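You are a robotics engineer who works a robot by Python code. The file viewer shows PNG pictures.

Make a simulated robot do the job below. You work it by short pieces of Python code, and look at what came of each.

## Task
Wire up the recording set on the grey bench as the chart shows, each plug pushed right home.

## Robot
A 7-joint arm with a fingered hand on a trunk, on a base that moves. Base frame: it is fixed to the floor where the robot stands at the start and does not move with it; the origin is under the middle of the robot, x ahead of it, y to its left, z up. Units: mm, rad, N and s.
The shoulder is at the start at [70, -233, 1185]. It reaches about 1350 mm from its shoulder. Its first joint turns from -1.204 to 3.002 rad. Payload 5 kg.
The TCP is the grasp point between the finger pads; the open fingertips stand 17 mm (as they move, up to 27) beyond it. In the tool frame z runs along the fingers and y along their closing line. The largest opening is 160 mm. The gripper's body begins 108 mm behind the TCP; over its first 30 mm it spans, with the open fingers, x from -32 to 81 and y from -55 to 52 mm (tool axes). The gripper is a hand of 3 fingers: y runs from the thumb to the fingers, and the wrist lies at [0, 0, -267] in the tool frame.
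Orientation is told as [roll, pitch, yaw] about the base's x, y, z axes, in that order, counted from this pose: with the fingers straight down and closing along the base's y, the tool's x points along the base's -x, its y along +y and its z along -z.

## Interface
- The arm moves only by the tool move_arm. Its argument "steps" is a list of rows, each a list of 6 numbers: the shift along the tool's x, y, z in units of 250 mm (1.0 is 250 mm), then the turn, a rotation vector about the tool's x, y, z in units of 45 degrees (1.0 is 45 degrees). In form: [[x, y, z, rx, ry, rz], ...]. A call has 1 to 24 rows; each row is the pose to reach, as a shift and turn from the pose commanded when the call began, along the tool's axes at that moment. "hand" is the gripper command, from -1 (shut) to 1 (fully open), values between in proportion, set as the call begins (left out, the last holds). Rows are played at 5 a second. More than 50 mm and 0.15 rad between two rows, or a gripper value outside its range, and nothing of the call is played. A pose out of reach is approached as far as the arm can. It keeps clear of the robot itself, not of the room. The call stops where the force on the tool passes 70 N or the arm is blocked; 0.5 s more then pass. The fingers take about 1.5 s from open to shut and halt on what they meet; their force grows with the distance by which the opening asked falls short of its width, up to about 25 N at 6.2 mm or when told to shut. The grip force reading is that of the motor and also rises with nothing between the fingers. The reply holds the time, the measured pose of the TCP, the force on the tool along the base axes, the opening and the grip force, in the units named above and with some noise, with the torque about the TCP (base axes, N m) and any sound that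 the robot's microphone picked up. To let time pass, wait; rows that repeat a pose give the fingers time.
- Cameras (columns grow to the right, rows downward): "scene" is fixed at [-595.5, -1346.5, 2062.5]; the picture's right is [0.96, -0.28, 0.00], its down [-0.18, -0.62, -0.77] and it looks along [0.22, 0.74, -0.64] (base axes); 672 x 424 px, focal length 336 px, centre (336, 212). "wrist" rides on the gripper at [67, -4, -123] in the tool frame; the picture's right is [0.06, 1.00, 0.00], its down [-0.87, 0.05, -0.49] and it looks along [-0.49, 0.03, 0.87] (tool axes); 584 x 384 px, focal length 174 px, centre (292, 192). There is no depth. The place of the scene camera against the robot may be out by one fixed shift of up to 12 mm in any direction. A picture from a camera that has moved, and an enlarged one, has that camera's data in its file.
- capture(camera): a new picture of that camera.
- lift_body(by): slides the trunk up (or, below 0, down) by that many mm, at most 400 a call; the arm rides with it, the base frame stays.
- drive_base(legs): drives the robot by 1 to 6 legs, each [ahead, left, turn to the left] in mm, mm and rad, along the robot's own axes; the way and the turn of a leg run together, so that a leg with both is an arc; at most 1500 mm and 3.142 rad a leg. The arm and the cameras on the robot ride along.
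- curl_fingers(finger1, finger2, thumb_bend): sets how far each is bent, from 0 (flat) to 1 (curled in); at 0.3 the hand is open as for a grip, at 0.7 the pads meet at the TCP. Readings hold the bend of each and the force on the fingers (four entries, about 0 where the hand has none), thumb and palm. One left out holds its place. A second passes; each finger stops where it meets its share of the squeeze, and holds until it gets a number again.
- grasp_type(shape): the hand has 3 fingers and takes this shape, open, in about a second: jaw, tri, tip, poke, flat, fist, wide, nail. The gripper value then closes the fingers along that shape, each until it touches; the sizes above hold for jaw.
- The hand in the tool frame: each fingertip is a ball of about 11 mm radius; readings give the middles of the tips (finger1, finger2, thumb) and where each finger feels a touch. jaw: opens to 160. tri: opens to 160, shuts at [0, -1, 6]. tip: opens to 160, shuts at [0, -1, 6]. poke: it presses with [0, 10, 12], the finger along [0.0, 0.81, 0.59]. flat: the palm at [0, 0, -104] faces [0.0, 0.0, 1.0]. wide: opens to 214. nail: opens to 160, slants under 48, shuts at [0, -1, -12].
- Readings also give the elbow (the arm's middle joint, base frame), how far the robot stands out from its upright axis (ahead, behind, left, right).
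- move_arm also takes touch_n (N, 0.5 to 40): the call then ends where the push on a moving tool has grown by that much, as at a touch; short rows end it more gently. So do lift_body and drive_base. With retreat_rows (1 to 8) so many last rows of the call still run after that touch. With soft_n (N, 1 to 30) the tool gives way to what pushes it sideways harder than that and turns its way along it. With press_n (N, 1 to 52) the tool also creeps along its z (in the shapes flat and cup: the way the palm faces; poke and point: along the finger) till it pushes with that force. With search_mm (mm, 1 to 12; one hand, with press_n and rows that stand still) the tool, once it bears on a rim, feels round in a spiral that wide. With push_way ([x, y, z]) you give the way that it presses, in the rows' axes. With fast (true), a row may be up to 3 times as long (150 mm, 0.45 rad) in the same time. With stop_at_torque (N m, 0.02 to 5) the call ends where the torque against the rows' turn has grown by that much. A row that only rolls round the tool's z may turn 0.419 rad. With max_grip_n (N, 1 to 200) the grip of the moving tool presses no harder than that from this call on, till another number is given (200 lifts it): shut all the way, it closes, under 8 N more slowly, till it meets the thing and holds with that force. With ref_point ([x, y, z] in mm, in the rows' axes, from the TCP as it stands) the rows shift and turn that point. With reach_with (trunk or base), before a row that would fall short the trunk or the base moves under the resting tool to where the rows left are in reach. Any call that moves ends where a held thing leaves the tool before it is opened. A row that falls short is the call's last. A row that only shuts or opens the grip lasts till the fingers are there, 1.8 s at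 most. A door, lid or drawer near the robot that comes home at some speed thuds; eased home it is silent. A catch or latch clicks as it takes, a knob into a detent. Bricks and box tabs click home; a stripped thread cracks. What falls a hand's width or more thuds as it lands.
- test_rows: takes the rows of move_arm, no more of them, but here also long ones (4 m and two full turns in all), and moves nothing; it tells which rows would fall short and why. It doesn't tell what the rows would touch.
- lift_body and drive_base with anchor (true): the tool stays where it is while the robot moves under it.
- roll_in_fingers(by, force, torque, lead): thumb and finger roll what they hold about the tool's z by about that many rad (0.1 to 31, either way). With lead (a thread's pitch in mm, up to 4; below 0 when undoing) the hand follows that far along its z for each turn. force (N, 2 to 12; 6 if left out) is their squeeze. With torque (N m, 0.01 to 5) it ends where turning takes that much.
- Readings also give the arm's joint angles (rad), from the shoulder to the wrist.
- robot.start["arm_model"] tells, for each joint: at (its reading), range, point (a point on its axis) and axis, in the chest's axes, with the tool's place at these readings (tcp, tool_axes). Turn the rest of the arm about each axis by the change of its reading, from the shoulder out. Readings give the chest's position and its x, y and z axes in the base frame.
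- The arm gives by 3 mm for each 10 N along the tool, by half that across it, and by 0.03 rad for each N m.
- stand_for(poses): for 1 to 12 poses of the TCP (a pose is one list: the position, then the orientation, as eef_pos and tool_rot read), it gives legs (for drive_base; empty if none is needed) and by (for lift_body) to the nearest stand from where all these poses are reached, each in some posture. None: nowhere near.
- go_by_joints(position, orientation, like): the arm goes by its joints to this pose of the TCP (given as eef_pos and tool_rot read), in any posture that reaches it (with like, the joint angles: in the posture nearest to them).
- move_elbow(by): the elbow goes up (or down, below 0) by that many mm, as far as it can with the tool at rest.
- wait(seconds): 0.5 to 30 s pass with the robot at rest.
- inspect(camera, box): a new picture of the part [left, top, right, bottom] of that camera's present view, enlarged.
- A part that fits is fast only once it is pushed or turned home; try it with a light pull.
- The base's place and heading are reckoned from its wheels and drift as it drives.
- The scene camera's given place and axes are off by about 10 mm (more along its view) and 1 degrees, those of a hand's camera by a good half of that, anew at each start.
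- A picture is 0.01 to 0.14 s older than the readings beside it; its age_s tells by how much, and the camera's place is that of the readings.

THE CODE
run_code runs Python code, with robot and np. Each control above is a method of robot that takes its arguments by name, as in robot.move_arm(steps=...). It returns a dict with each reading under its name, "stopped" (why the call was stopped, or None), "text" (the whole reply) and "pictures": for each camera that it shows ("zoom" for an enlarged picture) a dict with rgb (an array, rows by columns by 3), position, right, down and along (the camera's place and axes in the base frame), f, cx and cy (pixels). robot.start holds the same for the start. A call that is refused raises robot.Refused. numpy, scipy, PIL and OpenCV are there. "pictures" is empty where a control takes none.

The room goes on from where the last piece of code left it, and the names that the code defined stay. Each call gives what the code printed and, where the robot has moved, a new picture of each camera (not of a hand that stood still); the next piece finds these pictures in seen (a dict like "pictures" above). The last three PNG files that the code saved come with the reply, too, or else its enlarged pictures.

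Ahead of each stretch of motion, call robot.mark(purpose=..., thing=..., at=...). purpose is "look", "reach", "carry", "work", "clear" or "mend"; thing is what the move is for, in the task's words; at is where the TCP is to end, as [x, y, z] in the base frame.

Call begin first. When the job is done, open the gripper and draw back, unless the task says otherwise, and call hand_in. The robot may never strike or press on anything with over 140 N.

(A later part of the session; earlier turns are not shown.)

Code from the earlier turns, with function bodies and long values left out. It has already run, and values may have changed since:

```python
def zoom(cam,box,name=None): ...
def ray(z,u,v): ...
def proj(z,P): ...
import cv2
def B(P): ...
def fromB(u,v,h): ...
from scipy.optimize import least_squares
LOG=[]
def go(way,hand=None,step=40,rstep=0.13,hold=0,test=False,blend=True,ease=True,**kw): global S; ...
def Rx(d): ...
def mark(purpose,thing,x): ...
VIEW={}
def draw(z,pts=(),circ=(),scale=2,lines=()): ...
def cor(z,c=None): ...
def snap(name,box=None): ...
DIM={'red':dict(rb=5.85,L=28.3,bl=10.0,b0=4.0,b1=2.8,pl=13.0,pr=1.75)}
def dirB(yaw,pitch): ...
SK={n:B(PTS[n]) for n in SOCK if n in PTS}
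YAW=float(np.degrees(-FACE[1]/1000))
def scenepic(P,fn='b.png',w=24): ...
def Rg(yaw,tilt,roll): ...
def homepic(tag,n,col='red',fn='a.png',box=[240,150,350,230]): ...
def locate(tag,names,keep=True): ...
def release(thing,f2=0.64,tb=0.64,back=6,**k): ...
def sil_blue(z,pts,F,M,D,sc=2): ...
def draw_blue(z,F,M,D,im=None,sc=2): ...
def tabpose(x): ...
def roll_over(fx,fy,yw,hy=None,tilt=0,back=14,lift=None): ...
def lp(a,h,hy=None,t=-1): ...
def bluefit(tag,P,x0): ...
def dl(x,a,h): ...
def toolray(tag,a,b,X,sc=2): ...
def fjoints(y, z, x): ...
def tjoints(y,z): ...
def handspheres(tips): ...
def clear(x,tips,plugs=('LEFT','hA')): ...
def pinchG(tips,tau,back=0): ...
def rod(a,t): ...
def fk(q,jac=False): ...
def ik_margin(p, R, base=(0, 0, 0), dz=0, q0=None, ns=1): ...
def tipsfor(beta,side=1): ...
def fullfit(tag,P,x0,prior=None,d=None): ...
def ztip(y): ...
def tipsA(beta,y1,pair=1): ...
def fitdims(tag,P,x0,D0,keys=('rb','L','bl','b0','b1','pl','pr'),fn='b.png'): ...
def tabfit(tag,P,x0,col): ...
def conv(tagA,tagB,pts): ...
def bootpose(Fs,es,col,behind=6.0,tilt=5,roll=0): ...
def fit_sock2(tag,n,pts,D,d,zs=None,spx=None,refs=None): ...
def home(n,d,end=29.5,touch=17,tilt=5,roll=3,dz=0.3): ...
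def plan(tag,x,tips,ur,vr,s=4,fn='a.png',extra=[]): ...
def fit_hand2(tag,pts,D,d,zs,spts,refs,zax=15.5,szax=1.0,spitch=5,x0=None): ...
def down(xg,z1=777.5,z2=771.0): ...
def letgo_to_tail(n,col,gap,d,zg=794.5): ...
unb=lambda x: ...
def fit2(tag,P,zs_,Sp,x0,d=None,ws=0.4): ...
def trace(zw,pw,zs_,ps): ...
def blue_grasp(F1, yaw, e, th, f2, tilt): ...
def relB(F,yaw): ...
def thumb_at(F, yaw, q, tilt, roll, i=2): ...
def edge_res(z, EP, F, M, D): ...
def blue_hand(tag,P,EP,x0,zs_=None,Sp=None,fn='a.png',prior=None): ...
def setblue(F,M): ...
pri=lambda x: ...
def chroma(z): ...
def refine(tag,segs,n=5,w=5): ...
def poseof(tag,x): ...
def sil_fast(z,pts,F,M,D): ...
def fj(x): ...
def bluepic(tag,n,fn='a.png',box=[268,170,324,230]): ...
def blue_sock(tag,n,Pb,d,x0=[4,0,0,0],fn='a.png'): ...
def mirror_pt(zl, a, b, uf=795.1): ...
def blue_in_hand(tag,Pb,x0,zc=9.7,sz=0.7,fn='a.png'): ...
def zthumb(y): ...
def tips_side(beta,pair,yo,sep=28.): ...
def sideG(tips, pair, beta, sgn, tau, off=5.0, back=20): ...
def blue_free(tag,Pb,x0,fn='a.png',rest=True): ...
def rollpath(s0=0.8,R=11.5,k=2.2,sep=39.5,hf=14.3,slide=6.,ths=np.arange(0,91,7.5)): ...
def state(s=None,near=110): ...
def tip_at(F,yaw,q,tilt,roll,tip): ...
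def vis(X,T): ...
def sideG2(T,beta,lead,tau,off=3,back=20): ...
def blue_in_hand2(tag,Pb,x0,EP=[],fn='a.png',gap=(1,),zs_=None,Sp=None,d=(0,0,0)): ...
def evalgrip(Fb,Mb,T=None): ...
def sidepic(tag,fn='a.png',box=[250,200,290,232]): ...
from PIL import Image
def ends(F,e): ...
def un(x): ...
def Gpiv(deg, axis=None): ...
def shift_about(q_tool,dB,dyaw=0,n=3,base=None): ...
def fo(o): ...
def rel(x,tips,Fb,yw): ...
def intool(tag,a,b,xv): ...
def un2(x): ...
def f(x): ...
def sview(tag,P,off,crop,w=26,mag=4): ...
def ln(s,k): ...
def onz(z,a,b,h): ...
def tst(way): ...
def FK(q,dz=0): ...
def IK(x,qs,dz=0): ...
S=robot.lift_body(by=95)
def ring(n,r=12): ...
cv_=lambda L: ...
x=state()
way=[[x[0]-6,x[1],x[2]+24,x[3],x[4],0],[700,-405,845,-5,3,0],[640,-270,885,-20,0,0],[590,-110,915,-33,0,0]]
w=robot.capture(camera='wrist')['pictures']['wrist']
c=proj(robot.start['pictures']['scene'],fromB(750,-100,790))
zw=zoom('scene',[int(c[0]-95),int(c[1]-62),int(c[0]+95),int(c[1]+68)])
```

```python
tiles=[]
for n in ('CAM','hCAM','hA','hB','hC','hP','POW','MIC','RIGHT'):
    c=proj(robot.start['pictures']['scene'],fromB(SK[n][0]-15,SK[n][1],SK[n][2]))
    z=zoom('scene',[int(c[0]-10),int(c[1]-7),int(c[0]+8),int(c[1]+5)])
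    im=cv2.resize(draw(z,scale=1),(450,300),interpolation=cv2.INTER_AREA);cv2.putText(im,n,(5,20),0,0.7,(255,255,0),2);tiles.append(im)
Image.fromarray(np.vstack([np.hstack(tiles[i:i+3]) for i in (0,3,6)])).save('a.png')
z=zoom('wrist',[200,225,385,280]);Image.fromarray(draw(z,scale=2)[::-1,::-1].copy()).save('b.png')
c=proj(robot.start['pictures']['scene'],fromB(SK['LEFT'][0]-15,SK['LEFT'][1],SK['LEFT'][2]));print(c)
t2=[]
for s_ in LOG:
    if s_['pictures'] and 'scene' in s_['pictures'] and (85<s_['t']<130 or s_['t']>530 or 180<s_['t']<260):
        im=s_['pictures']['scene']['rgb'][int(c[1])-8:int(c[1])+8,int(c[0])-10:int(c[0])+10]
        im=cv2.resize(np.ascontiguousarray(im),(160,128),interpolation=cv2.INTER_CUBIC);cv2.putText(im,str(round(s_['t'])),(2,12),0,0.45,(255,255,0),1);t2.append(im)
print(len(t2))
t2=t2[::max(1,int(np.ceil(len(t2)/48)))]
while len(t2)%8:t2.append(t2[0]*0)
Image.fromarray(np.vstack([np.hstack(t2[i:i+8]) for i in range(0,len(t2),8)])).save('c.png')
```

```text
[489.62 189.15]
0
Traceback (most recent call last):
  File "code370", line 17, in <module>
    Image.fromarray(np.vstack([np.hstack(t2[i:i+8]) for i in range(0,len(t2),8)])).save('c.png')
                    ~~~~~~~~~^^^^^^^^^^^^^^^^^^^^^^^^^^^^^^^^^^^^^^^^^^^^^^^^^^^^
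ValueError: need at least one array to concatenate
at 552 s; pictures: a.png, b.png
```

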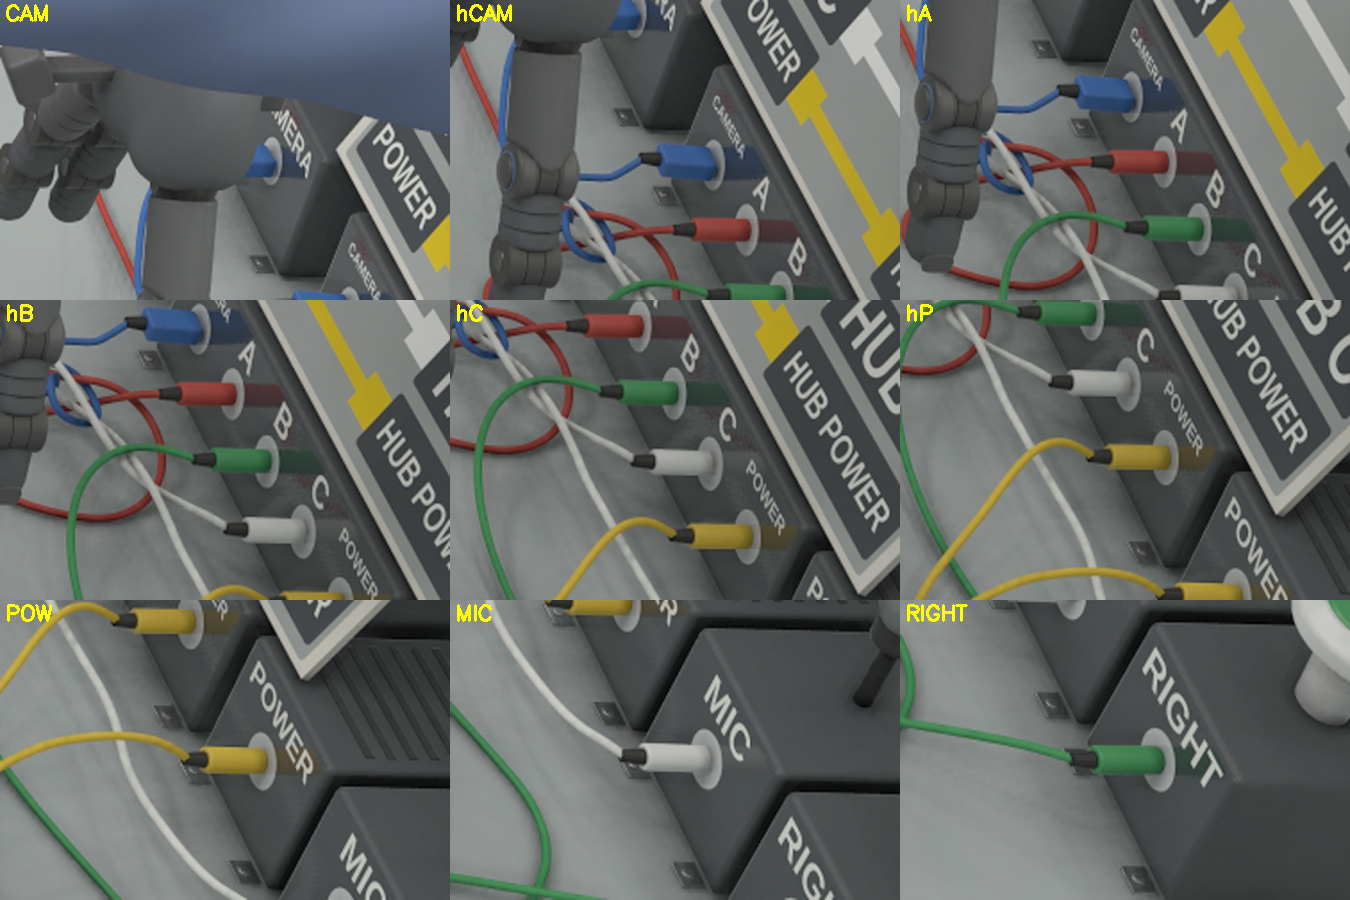

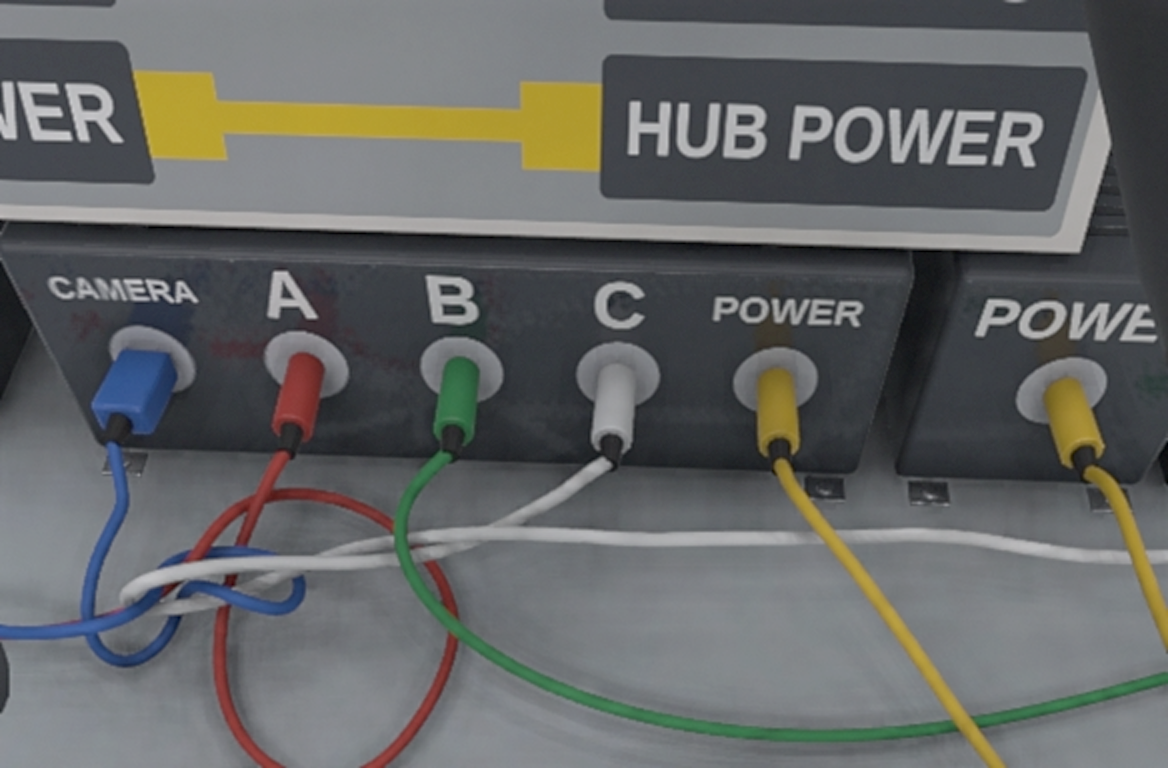

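```python
xl=[590,-20,925,3,0,0]
mark('look','LEFT and CAMERA plugs',xl)
go([xl],hold=1)
w=robot.capture(camera='wrist')['pictures']['wrist']
for n,fn in (('LEFT','a.png'),('CAM','b.png')):
    c=proj(w,fromB(SK[n][0]-15,SK[n][1],SK[n][2]))
    z=zoom('wrist',[int(c[0]-24),int(c[1]-16),int(c[0]+24),int(c[1]+16)]);Image.fromarray(draw(z,scale=2)[::-1,::-1].copy()).save(fn)
```

```text
t 553.6 | state [592.1  -21.06 922.77   2.89  -0.23  -0.26] | F [-0.79 -0.16 -0.4 ] T [0.   0.   0.02] | ff [0.0, 0.0, 0.0, 0.1, 0.0, 0.0] tips [[15.4, 90.5, 6.2], [-14.8, 90.3, 7.0], [-0.3, -92.0, 5.2]] bend [0.3, 0.3, 0.3]
at 554 s; pictures: scene, wrist, a.png, b.png
```

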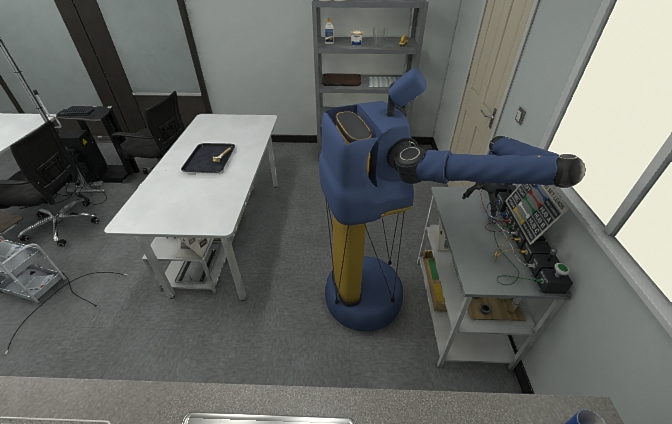

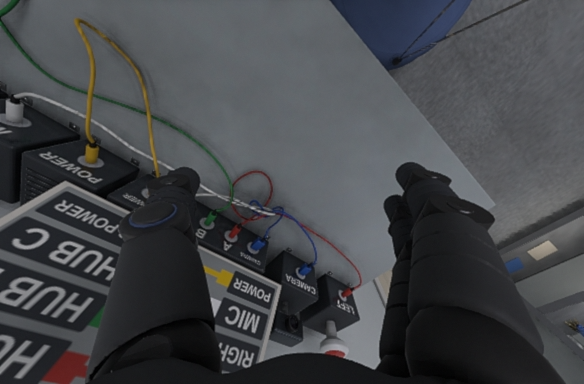

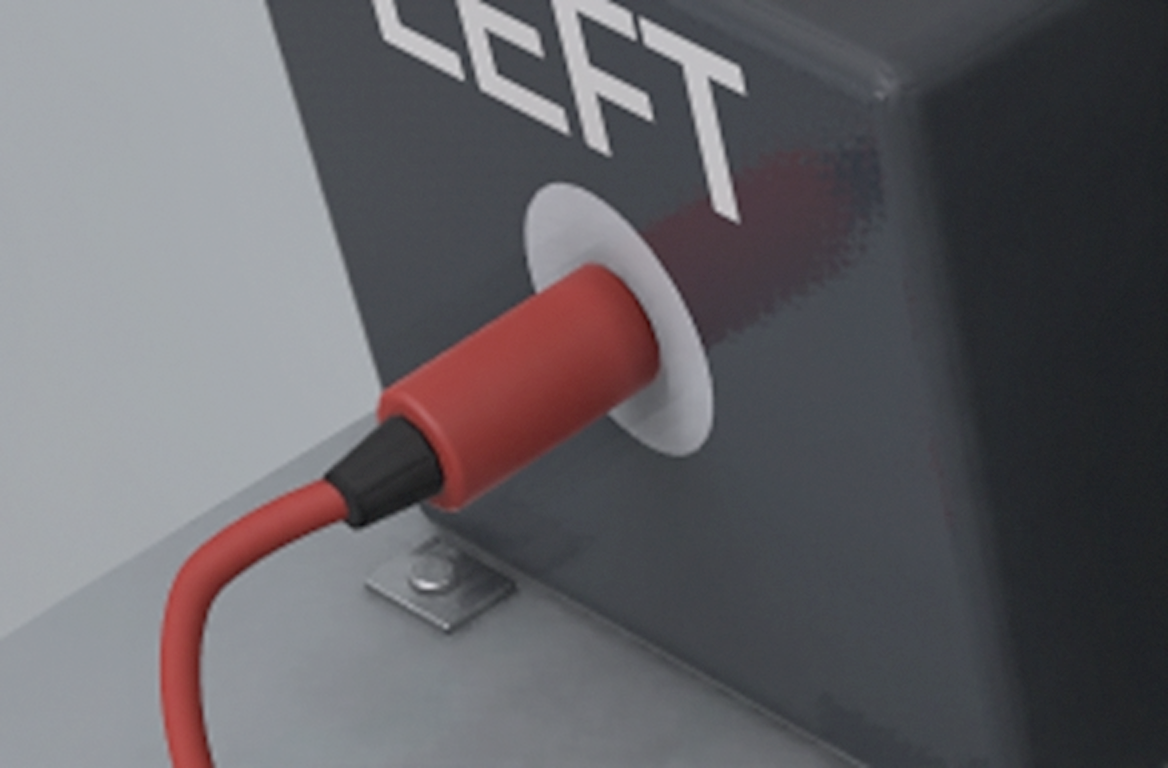

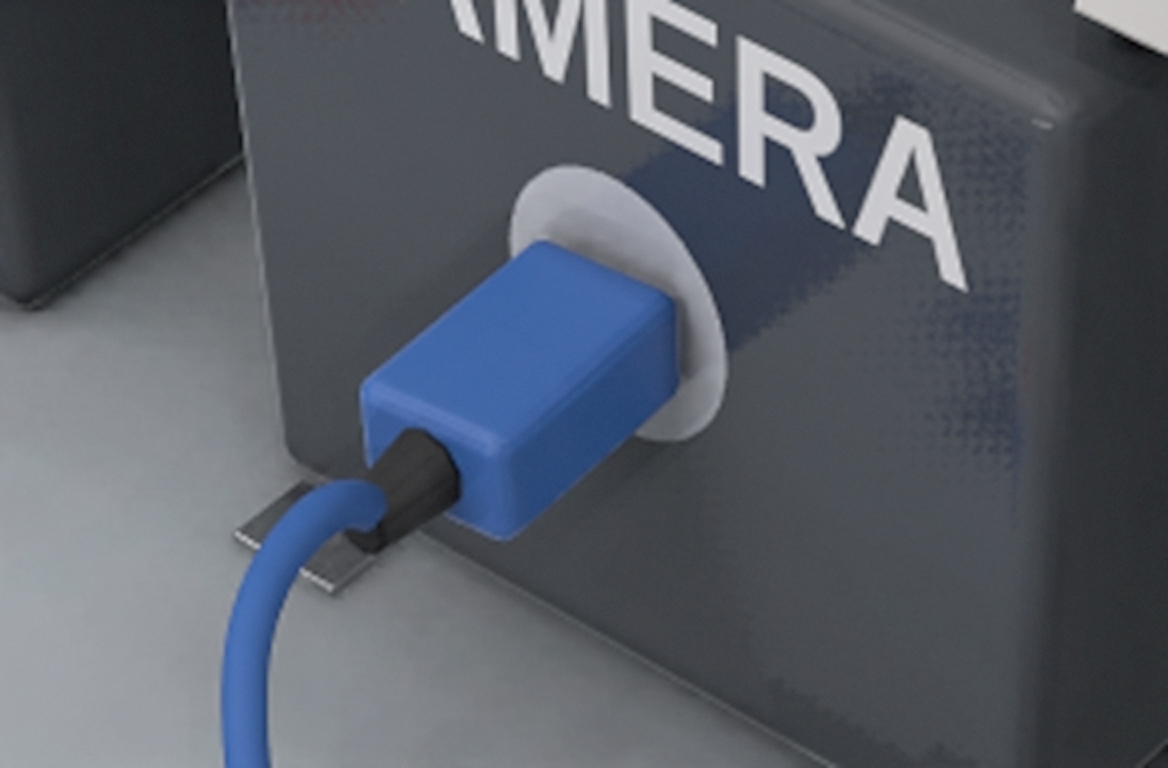

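```python
print(DIM.get('blue'));print([k_ for k_ in VIEW if k_[0] in 'b'][-60:])
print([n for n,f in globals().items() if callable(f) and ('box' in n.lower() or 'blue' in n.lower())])
for n,fn in (('CAM','a.png'),('hCAM','b.png')):
    c=proj(w,fromB(SK[n][0]-15,SK[n][1],SK[n][2]))
    z=snap('fin'+n,[int(c[0]-21),int(c[1]-14),int(c[0]+21),int(c[1]+14)]);Image.fromarray(draw(z,scale=2)).save(fn)
c=proj(robot.start['pictures']['scene'],fromB(780,100,801))
zs=zoom('scene',[int(c[0]-22),int(c[1]-16),int(c[0]+16),int(c[1]+10)]);Image.fromarray(draw(zs,scale=2)).save('c.png')
```

```text
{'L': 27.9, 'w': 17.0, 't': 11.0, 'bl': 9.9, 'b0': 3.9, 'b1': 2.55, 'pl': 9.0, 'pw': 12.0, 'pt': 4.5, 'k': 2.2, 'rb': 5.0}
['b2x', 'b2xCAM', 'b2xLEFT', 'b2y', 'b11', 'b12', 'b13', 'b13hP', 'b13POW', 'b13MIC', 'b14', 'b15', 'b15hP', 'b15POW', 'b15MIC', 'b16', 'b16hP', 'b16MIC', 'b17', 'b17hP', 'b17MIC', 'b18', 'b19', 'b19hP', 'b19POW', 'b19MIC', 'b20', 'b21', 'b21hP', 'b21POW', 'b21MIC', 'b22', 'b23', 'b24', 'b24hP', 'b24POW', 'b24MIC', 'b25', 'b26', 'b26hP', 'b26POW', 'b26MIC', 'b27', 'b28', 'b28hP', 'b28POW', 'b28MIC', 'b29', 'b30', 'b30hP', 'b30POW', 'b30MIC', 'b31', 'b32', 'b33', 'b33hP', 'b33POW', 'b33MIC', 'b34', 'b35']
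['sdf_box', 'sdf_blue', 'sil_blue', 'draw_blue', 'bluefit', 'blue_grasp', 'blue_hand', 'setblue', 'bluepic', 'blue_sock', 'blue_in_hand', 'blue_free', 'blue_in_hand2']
at 554 s; pictures: a.png, b.png, c.png
```

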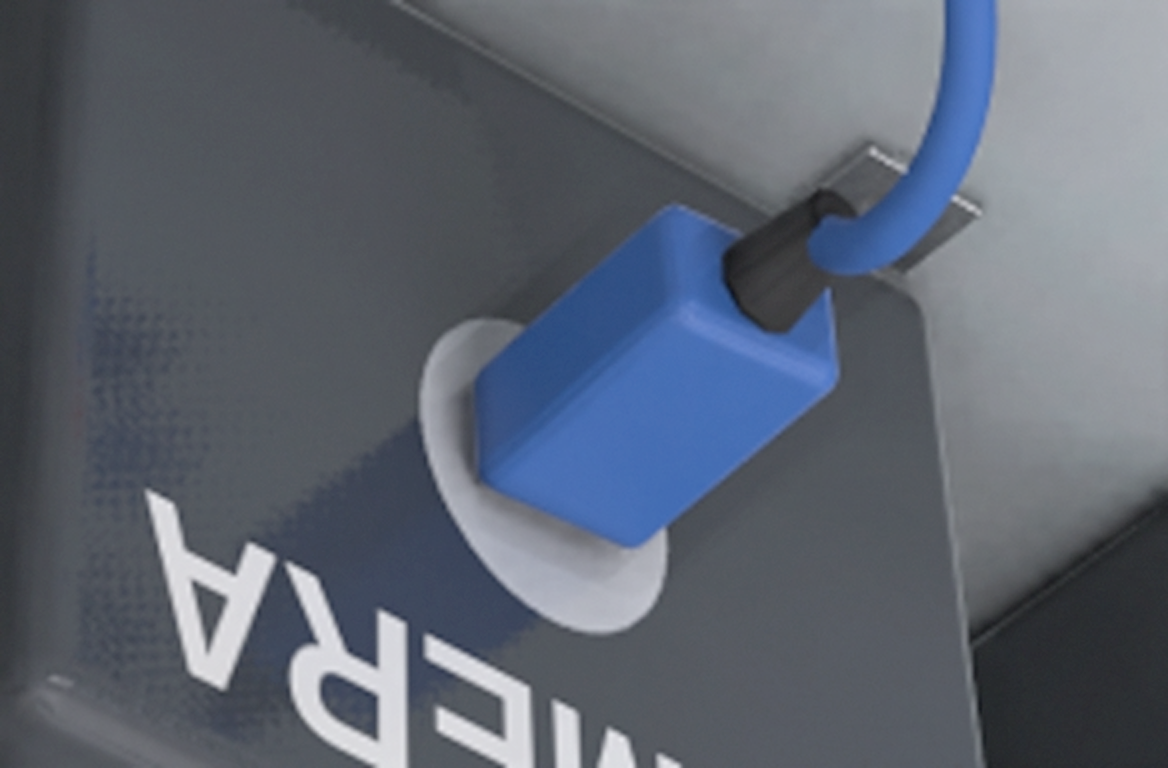

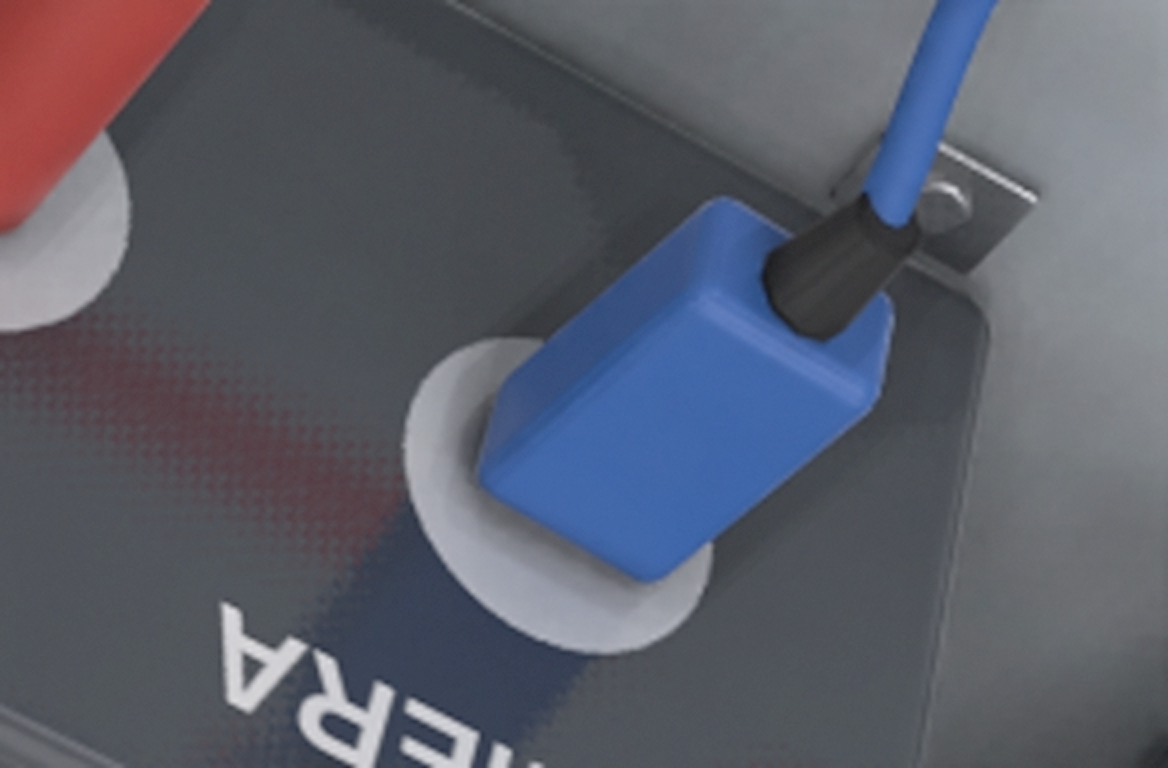

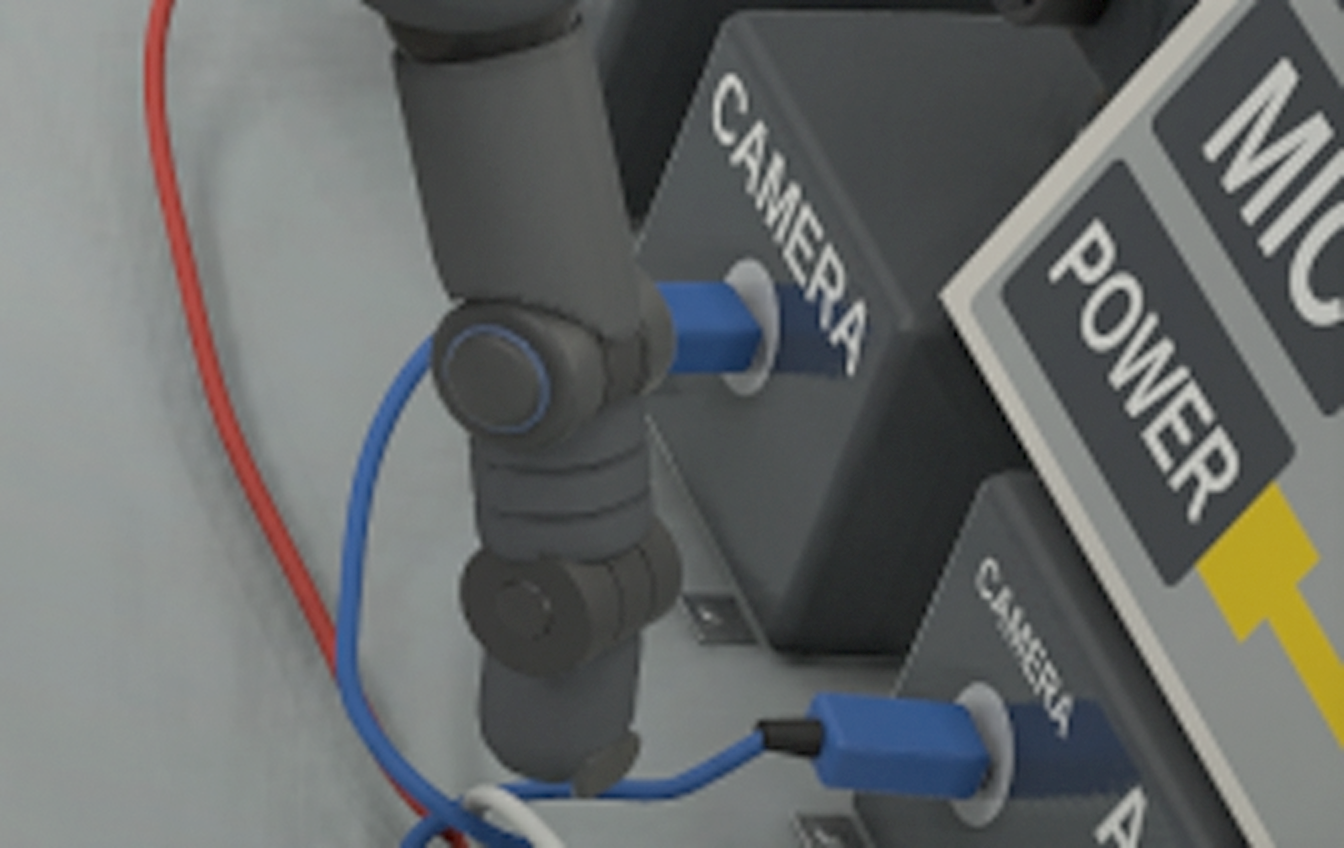

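```python
Db=DIM['blue']
def ringres(z,pts,K):
    out=[]
    for a,b in pts:
        o,dd=ray(z,a/2,b/2);n_=dirB(YAW,0);t=((K-o)@n_)/(dd@n_);out.append(np.linalg.norm(o+t*dd-K)-13)
    return np.array(out)
data={'CAM':dict(ring=[(420,392),(440,338),(490,318),(520,324),(432,470),(480,565),(540,615),(600,633),(648,612),(668,560)],
   pl={'body':[(478,378),(475,430),(480,484),(550,518),(628,548),(730,470),(835,382),(833,320),(675,205),(600,268),(530,326),(720,225)],'boot':[(820,190),(770,222)]},
   sring=[(750,259),(779,320),(745,394),(773,285),(770,372)],spl={'body':[(680,283),(722,283),(760,330),(750,368),(690,373)]}),
 'hCAM':dict(ring=[(405,445),(425,375),(470,343),(520,337),(420,530),(470,600),(540,643),(610,654),(680,628),(711,565)],
   pl={'body':[(507,378),(490,425),(480,482),(560,535),(652,583),(760,500),(875,405),(892,320),(725,196),(640,262),(560,330),(770,220)],'boot':[(865,195),(915,245)]},
   sring=[(981,683),(1013,750),(976,825),(1006,710),(1004,800)],spl={'body':[(820,694),(880,697),(950,703),(989,755),(972,795),(900,793),(830,788)],'boot':[(762,722),(765,750)]})}
ims=[]
for n,Q in data.items():
    z=cor(VIEW['fin'+n]);K=fromB(*SK[n])
    def un(x):
        M=Rg(YAW+x[1],x[2],0)@Rx(x[3]);return K-M[:,0]*x[0]+fromB(0,x[4],x[5]),M
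    def cams(x):return dict(z,cx=z['cx']+x[6],cy=z['cy']+x[7]),dict(zs,cx=zs['cx']+x[8],cy=zs['cy']+x[9],position=np.array(zs['position']))
    def f(x):
        a,b=cams(x);F,M=un(x)
        return np.r_[ringres(a,Q['ring'],K)/0.2,sil_blue(a,Q['pl'],F,M,Db)/0.2,ringres(b,Q['sring'],K)/0.6,sil_blue(b,Q['spl'],F,M,Db)/0.4,x[3]/3,x[4]/0.5,x[5]/0.4]
    o1=np.array([543,476] if n=='CAM' else [558,496])/2-proj(z,K);o2=np.array([748,326] if n=='CAM' else [979,754])/2-proj(zs,K)
    s=least_squares(f,np.r_[0.5,0.1,0.1,0.1,0.01,0.01,o1,o2],jac='3-point')
    print(n,'gap,yaw,pitch,roll,dv,dz',s.x[:6].round(2),'sd',np.sqrt(np.diag(np.linalg.inv(s.jac.T@s.jac)))[:6].round(2),'rms',np.sqrt(np.mean(s.fun**2)).round(2))
    ims.append(draw_blue(cams(s.x)[0],*un(s.x),Db))
Image.fromarray(ims[0]).save('a.png');Image.fromarray(ims[1]).save('b.png')
t=[cv2.resize(draw(VIEW[v],scale=1),(584,384)) for v in ('b1af','b2y','b1ad','b2w')]
Image.fromarray(np.vstack([np.hstack(t[:2]),np.hstack(t[2:])])).save('c.png')
```

```text
CAM gap,yaw,pitch,roll,dv,dz [ 0.78  3.71 -1.08 -2.47 -0.05  0.04] sd [0.4  0.88 0.84 1.54 0.3  0.31] rms 0.6
hCAM gap,yaw,pitch,roll,dv,dz [ 0.95 -4.18 -1.36 -1.5   0.37  0.04] sd [0.37 0.53 0.83 1.8  0.2  0.31] rms 0.5
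at 554 s; pictures: a.png, b.png, c.png
```

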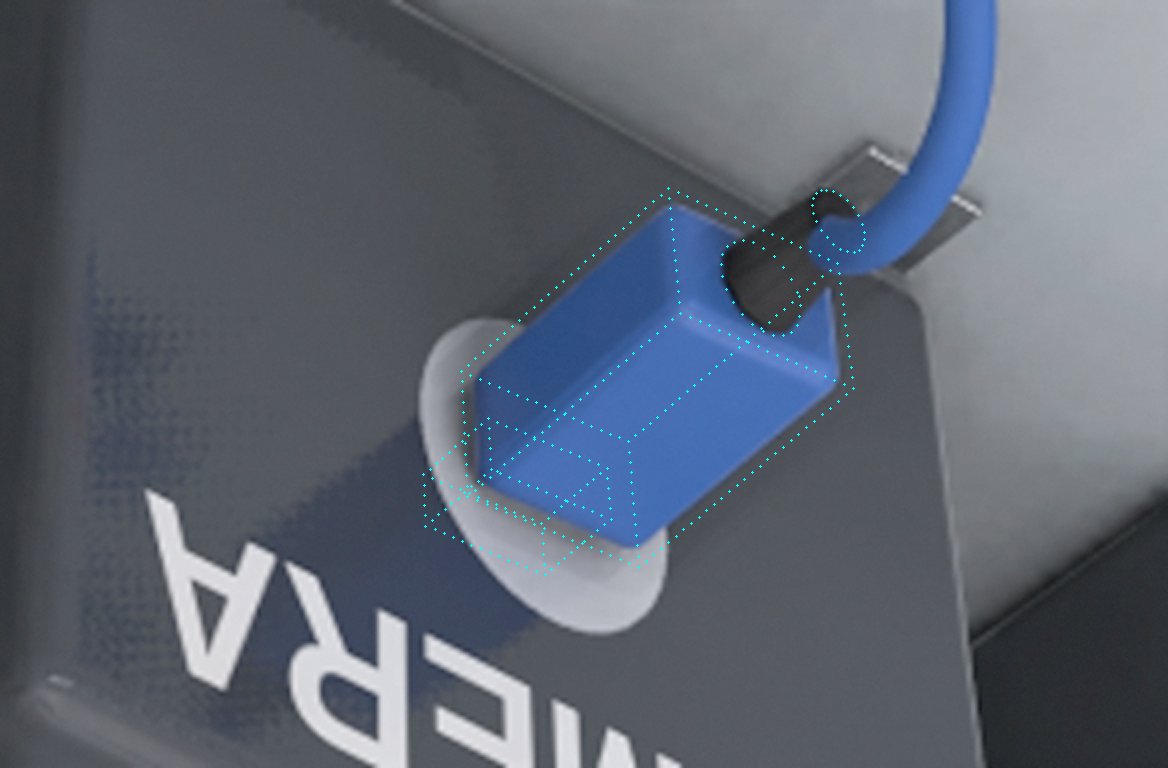

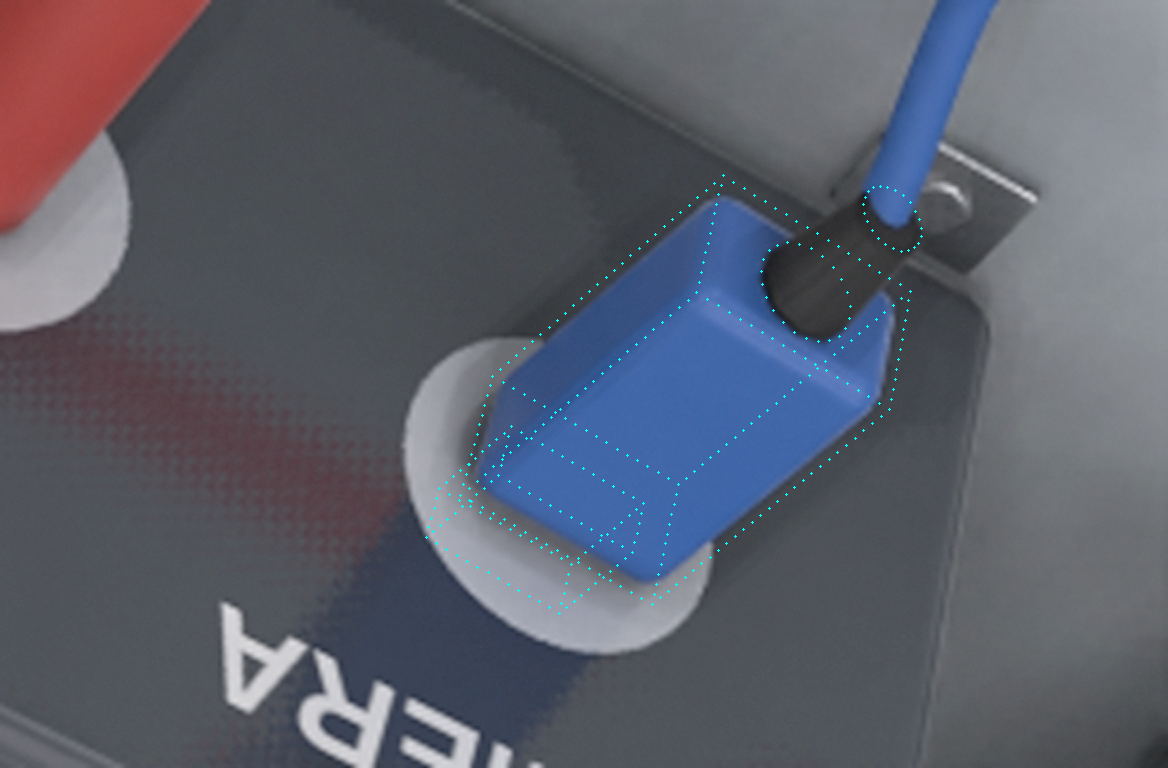

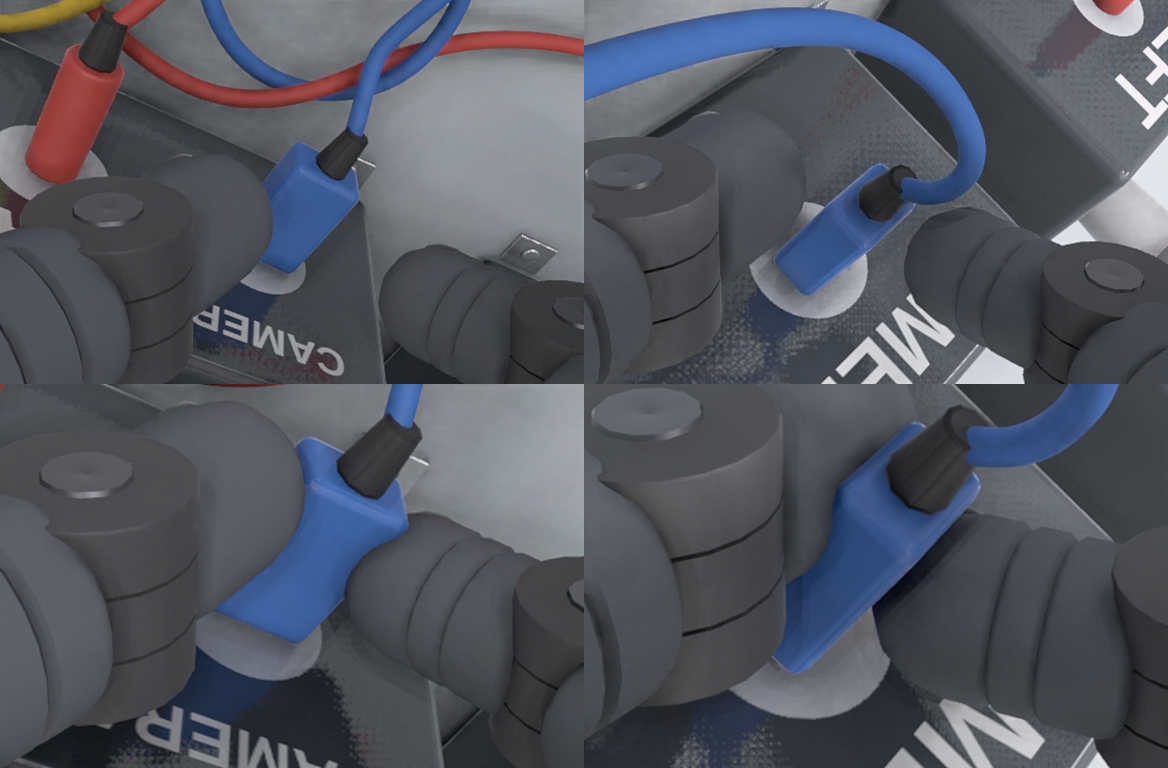

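```python
for s_ in LOG:
    if 296<s_['t']<309 or 350<s_['t']<361:
        print(s_['t'],B(np.array(s_['eef_pos'])).round(1),np.round(s_['tool_rot'],2),'F',B(np.array(s_['wrist_force'])).round(1),ln(s_,'finger forces:'),'SNAP' if 'snap' in s_['text'] else '',(s_['stopped'] or '')[:30])
t=[]
for n in ('LEFT','hA','hB'):
    c=proj(w,fromB(SK[n][0]-15,SK[n][1],SK[n][2]))
    z=snap('fin'+n,[int(c[0]-21),int(c[1]-14),int(c[0]+21),int(c[1]+14)]);Image.fromarray(draw(z,scale=2)).save({'LEFT':'a.png','hA':'b.png','hB':'c.png'}[n])
```

```text
296.8 [752.5  31.6 810.1] [ 0.06 -0.15  0.1 ] F [-0.7  0.2  0.3]  [0.0, 15.6, 0.0, 0.0, 15.4, 0.0]  
298.8 [756.3  32.1 810.6] [ 0.01 -0.2   0.12] F [-1.   0.2  0.7]  [0.0, 15.6, 0.1, 0.1, 15.5, 0.0]  
300.9 [761.5  31.1 811. ] [-0.   -0.2   0.12] F [-1.8  0.4  0.7]  [0.1, 16.3, 0.1, 0.0, 16.3, 0.0]  stopped in row 7: the force on
302.8 [768.6  31.8 811.4] [-0.   -0.19  0.12] F [-12.4  -2.3   2.8]  [0.0, 17.0, 0.0, 0.0, 19.7, 0.0] SNAP 
303.3 [768.2  31.8 811.4] [-0.   -0.2   0.12] F [-6.8 -2.6  1.3]  [0.0, 16.7, 0.0, 0.1, 19.2, 0.1]  
304.6 [769.7  32.2 810. ] [ 0.   -0.2   0.13] F [ 0.1 -2.2 -0.5]  [0.0, 0.1, 0.0, 0.0, 1.6, 0.1]  
306.4 [757.3  27.6 841.8] [ 0.01 -0.2   0.13] F [-0.4  0.1 -1. ]  [0.0, 0.0, 0.0, 0.0, 0.1, 0.1]  
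351.1 [752.3 177.4 808.1] [ 1.11 -0.59 -0.45] F [ 0.7 -0.6 -0.9]  [0.1, 14.2, 0.0, 0.1, 14.3, 0.0]  
352.9 [756.9 177.7 807.7] [ 1.11 -0.59 -0.45] F [-4.  0.  1.]  [0.0, 15.1, 0.1, 0.1, 14.2, 0.0]  
354.5 [764.6 176.8 805.4] [ 1.11 -0.59 -0.45] F [-12.7   0.9   1.8]  [0.1, 15.8, 0.0, 0.0, 14.8, 0.0]  
356.2 [764.  175.6 807.4] [ 1.11 -0.59 -0.45] F [-5.   1.  -0.6]  [0.1, 14.9, 0.0, 0.0, 15.4, 0.1] SNAP stopped in row 5: the force on
357.1 [765.8 177.5 806.7] [ 1.11 -0.59 -0.45] F [-15.2  -2.1  -3.4]  [0.0, 14.3, 0.1, 0.1, 17.9, 0.0]  
357.6 [765.3 177.4 806.6] [ 1.11 -0.59 -0.45] F [-5.2 -0.8 -0.9]  [0.0, 14.8, 0.0, 0.0, 16.2, 0.0]  
358.9 [765.8 176.  807.1] [ 1.12 -0.6  -0.45] F [ 0.4 -0.5 -1. ]  [0.1, 0.0, 0.1, 0.0, 2.3, 0.1]  
360.7 [748.6 152.1 806.9] [ 1.06 -0.6  -0.57] F [-0.1 -0.  -0.6]  [0.0, 0.0, 0.1, 0.1, 0.0, 0.1]
at 554 s; pictures: a.png, b.png, c.png
```

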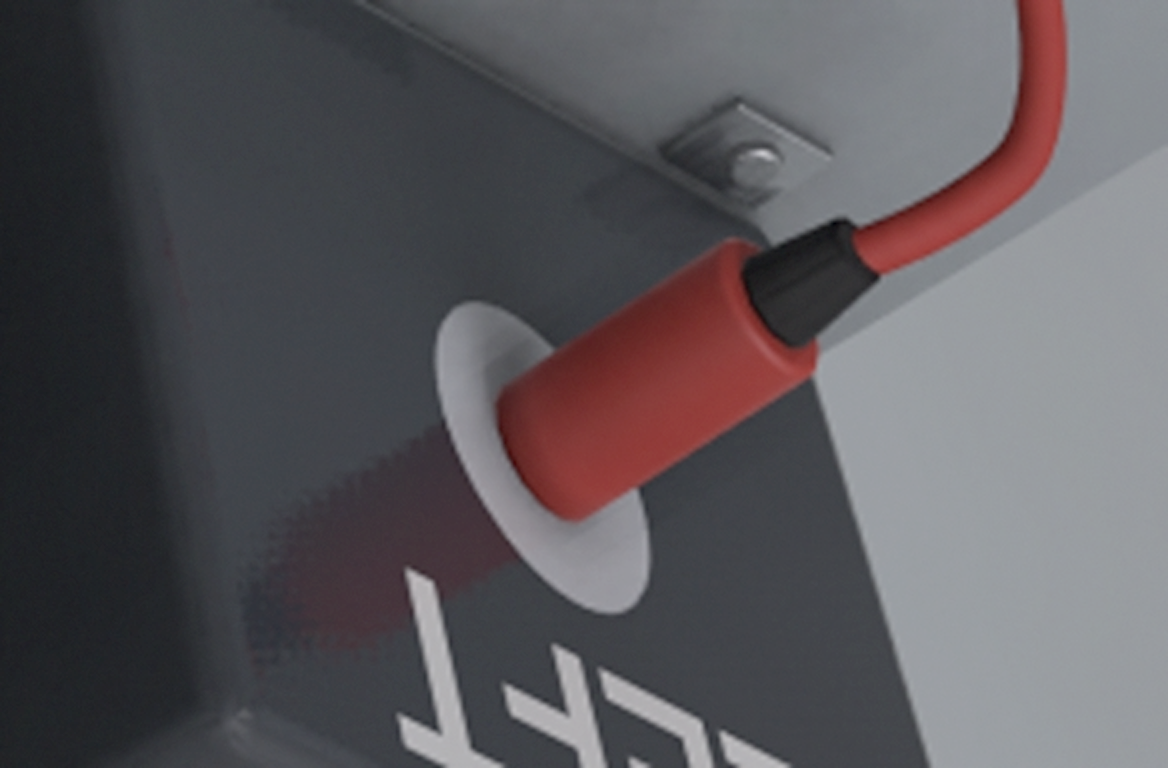

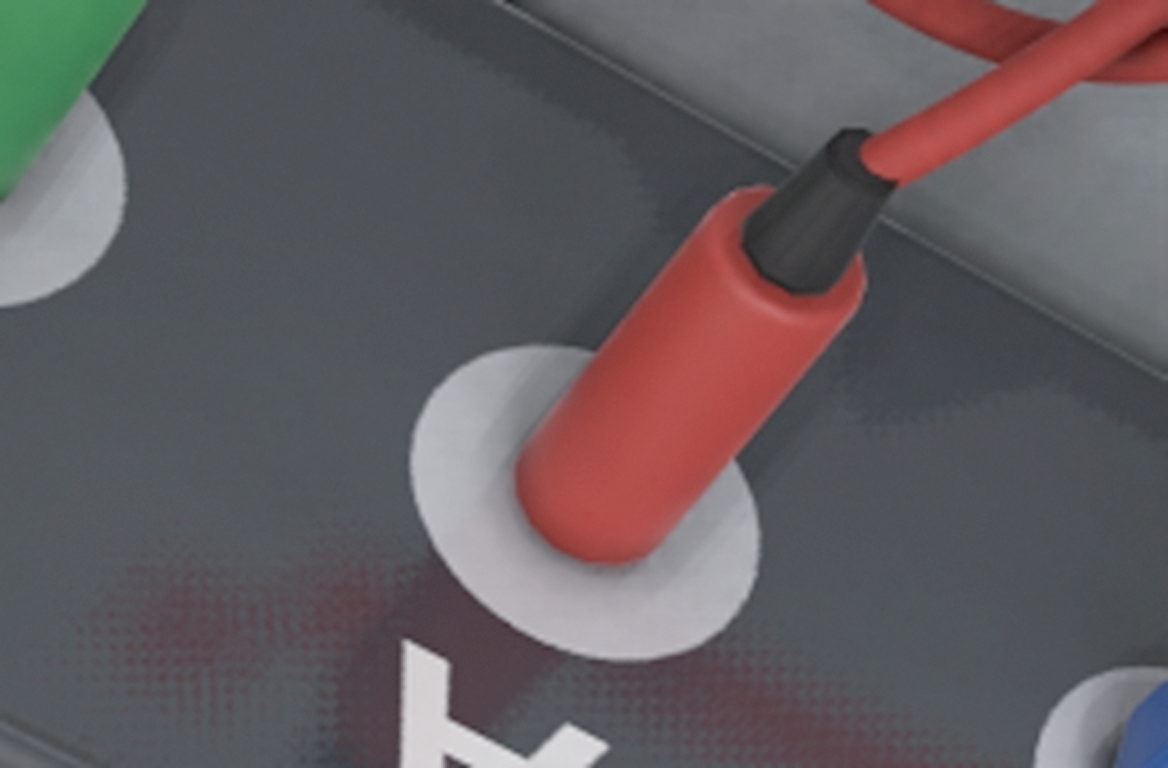

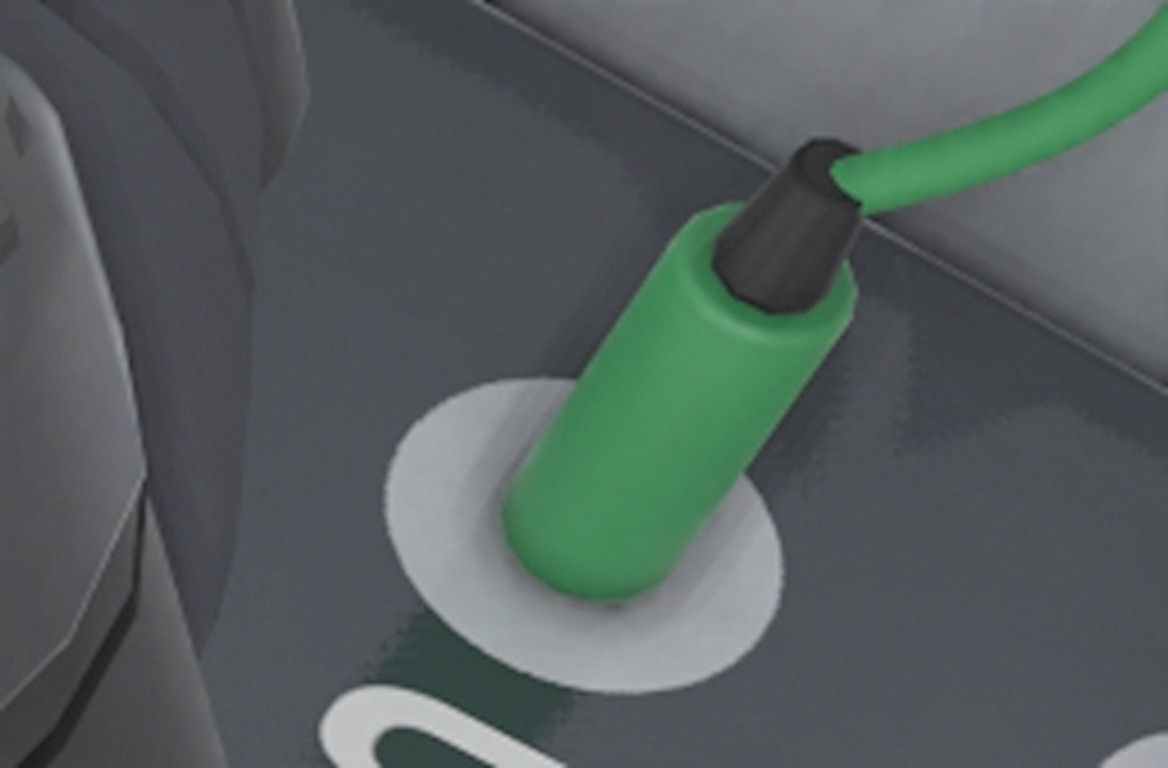

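Request:
hand_in()

```text
Handed in.
```

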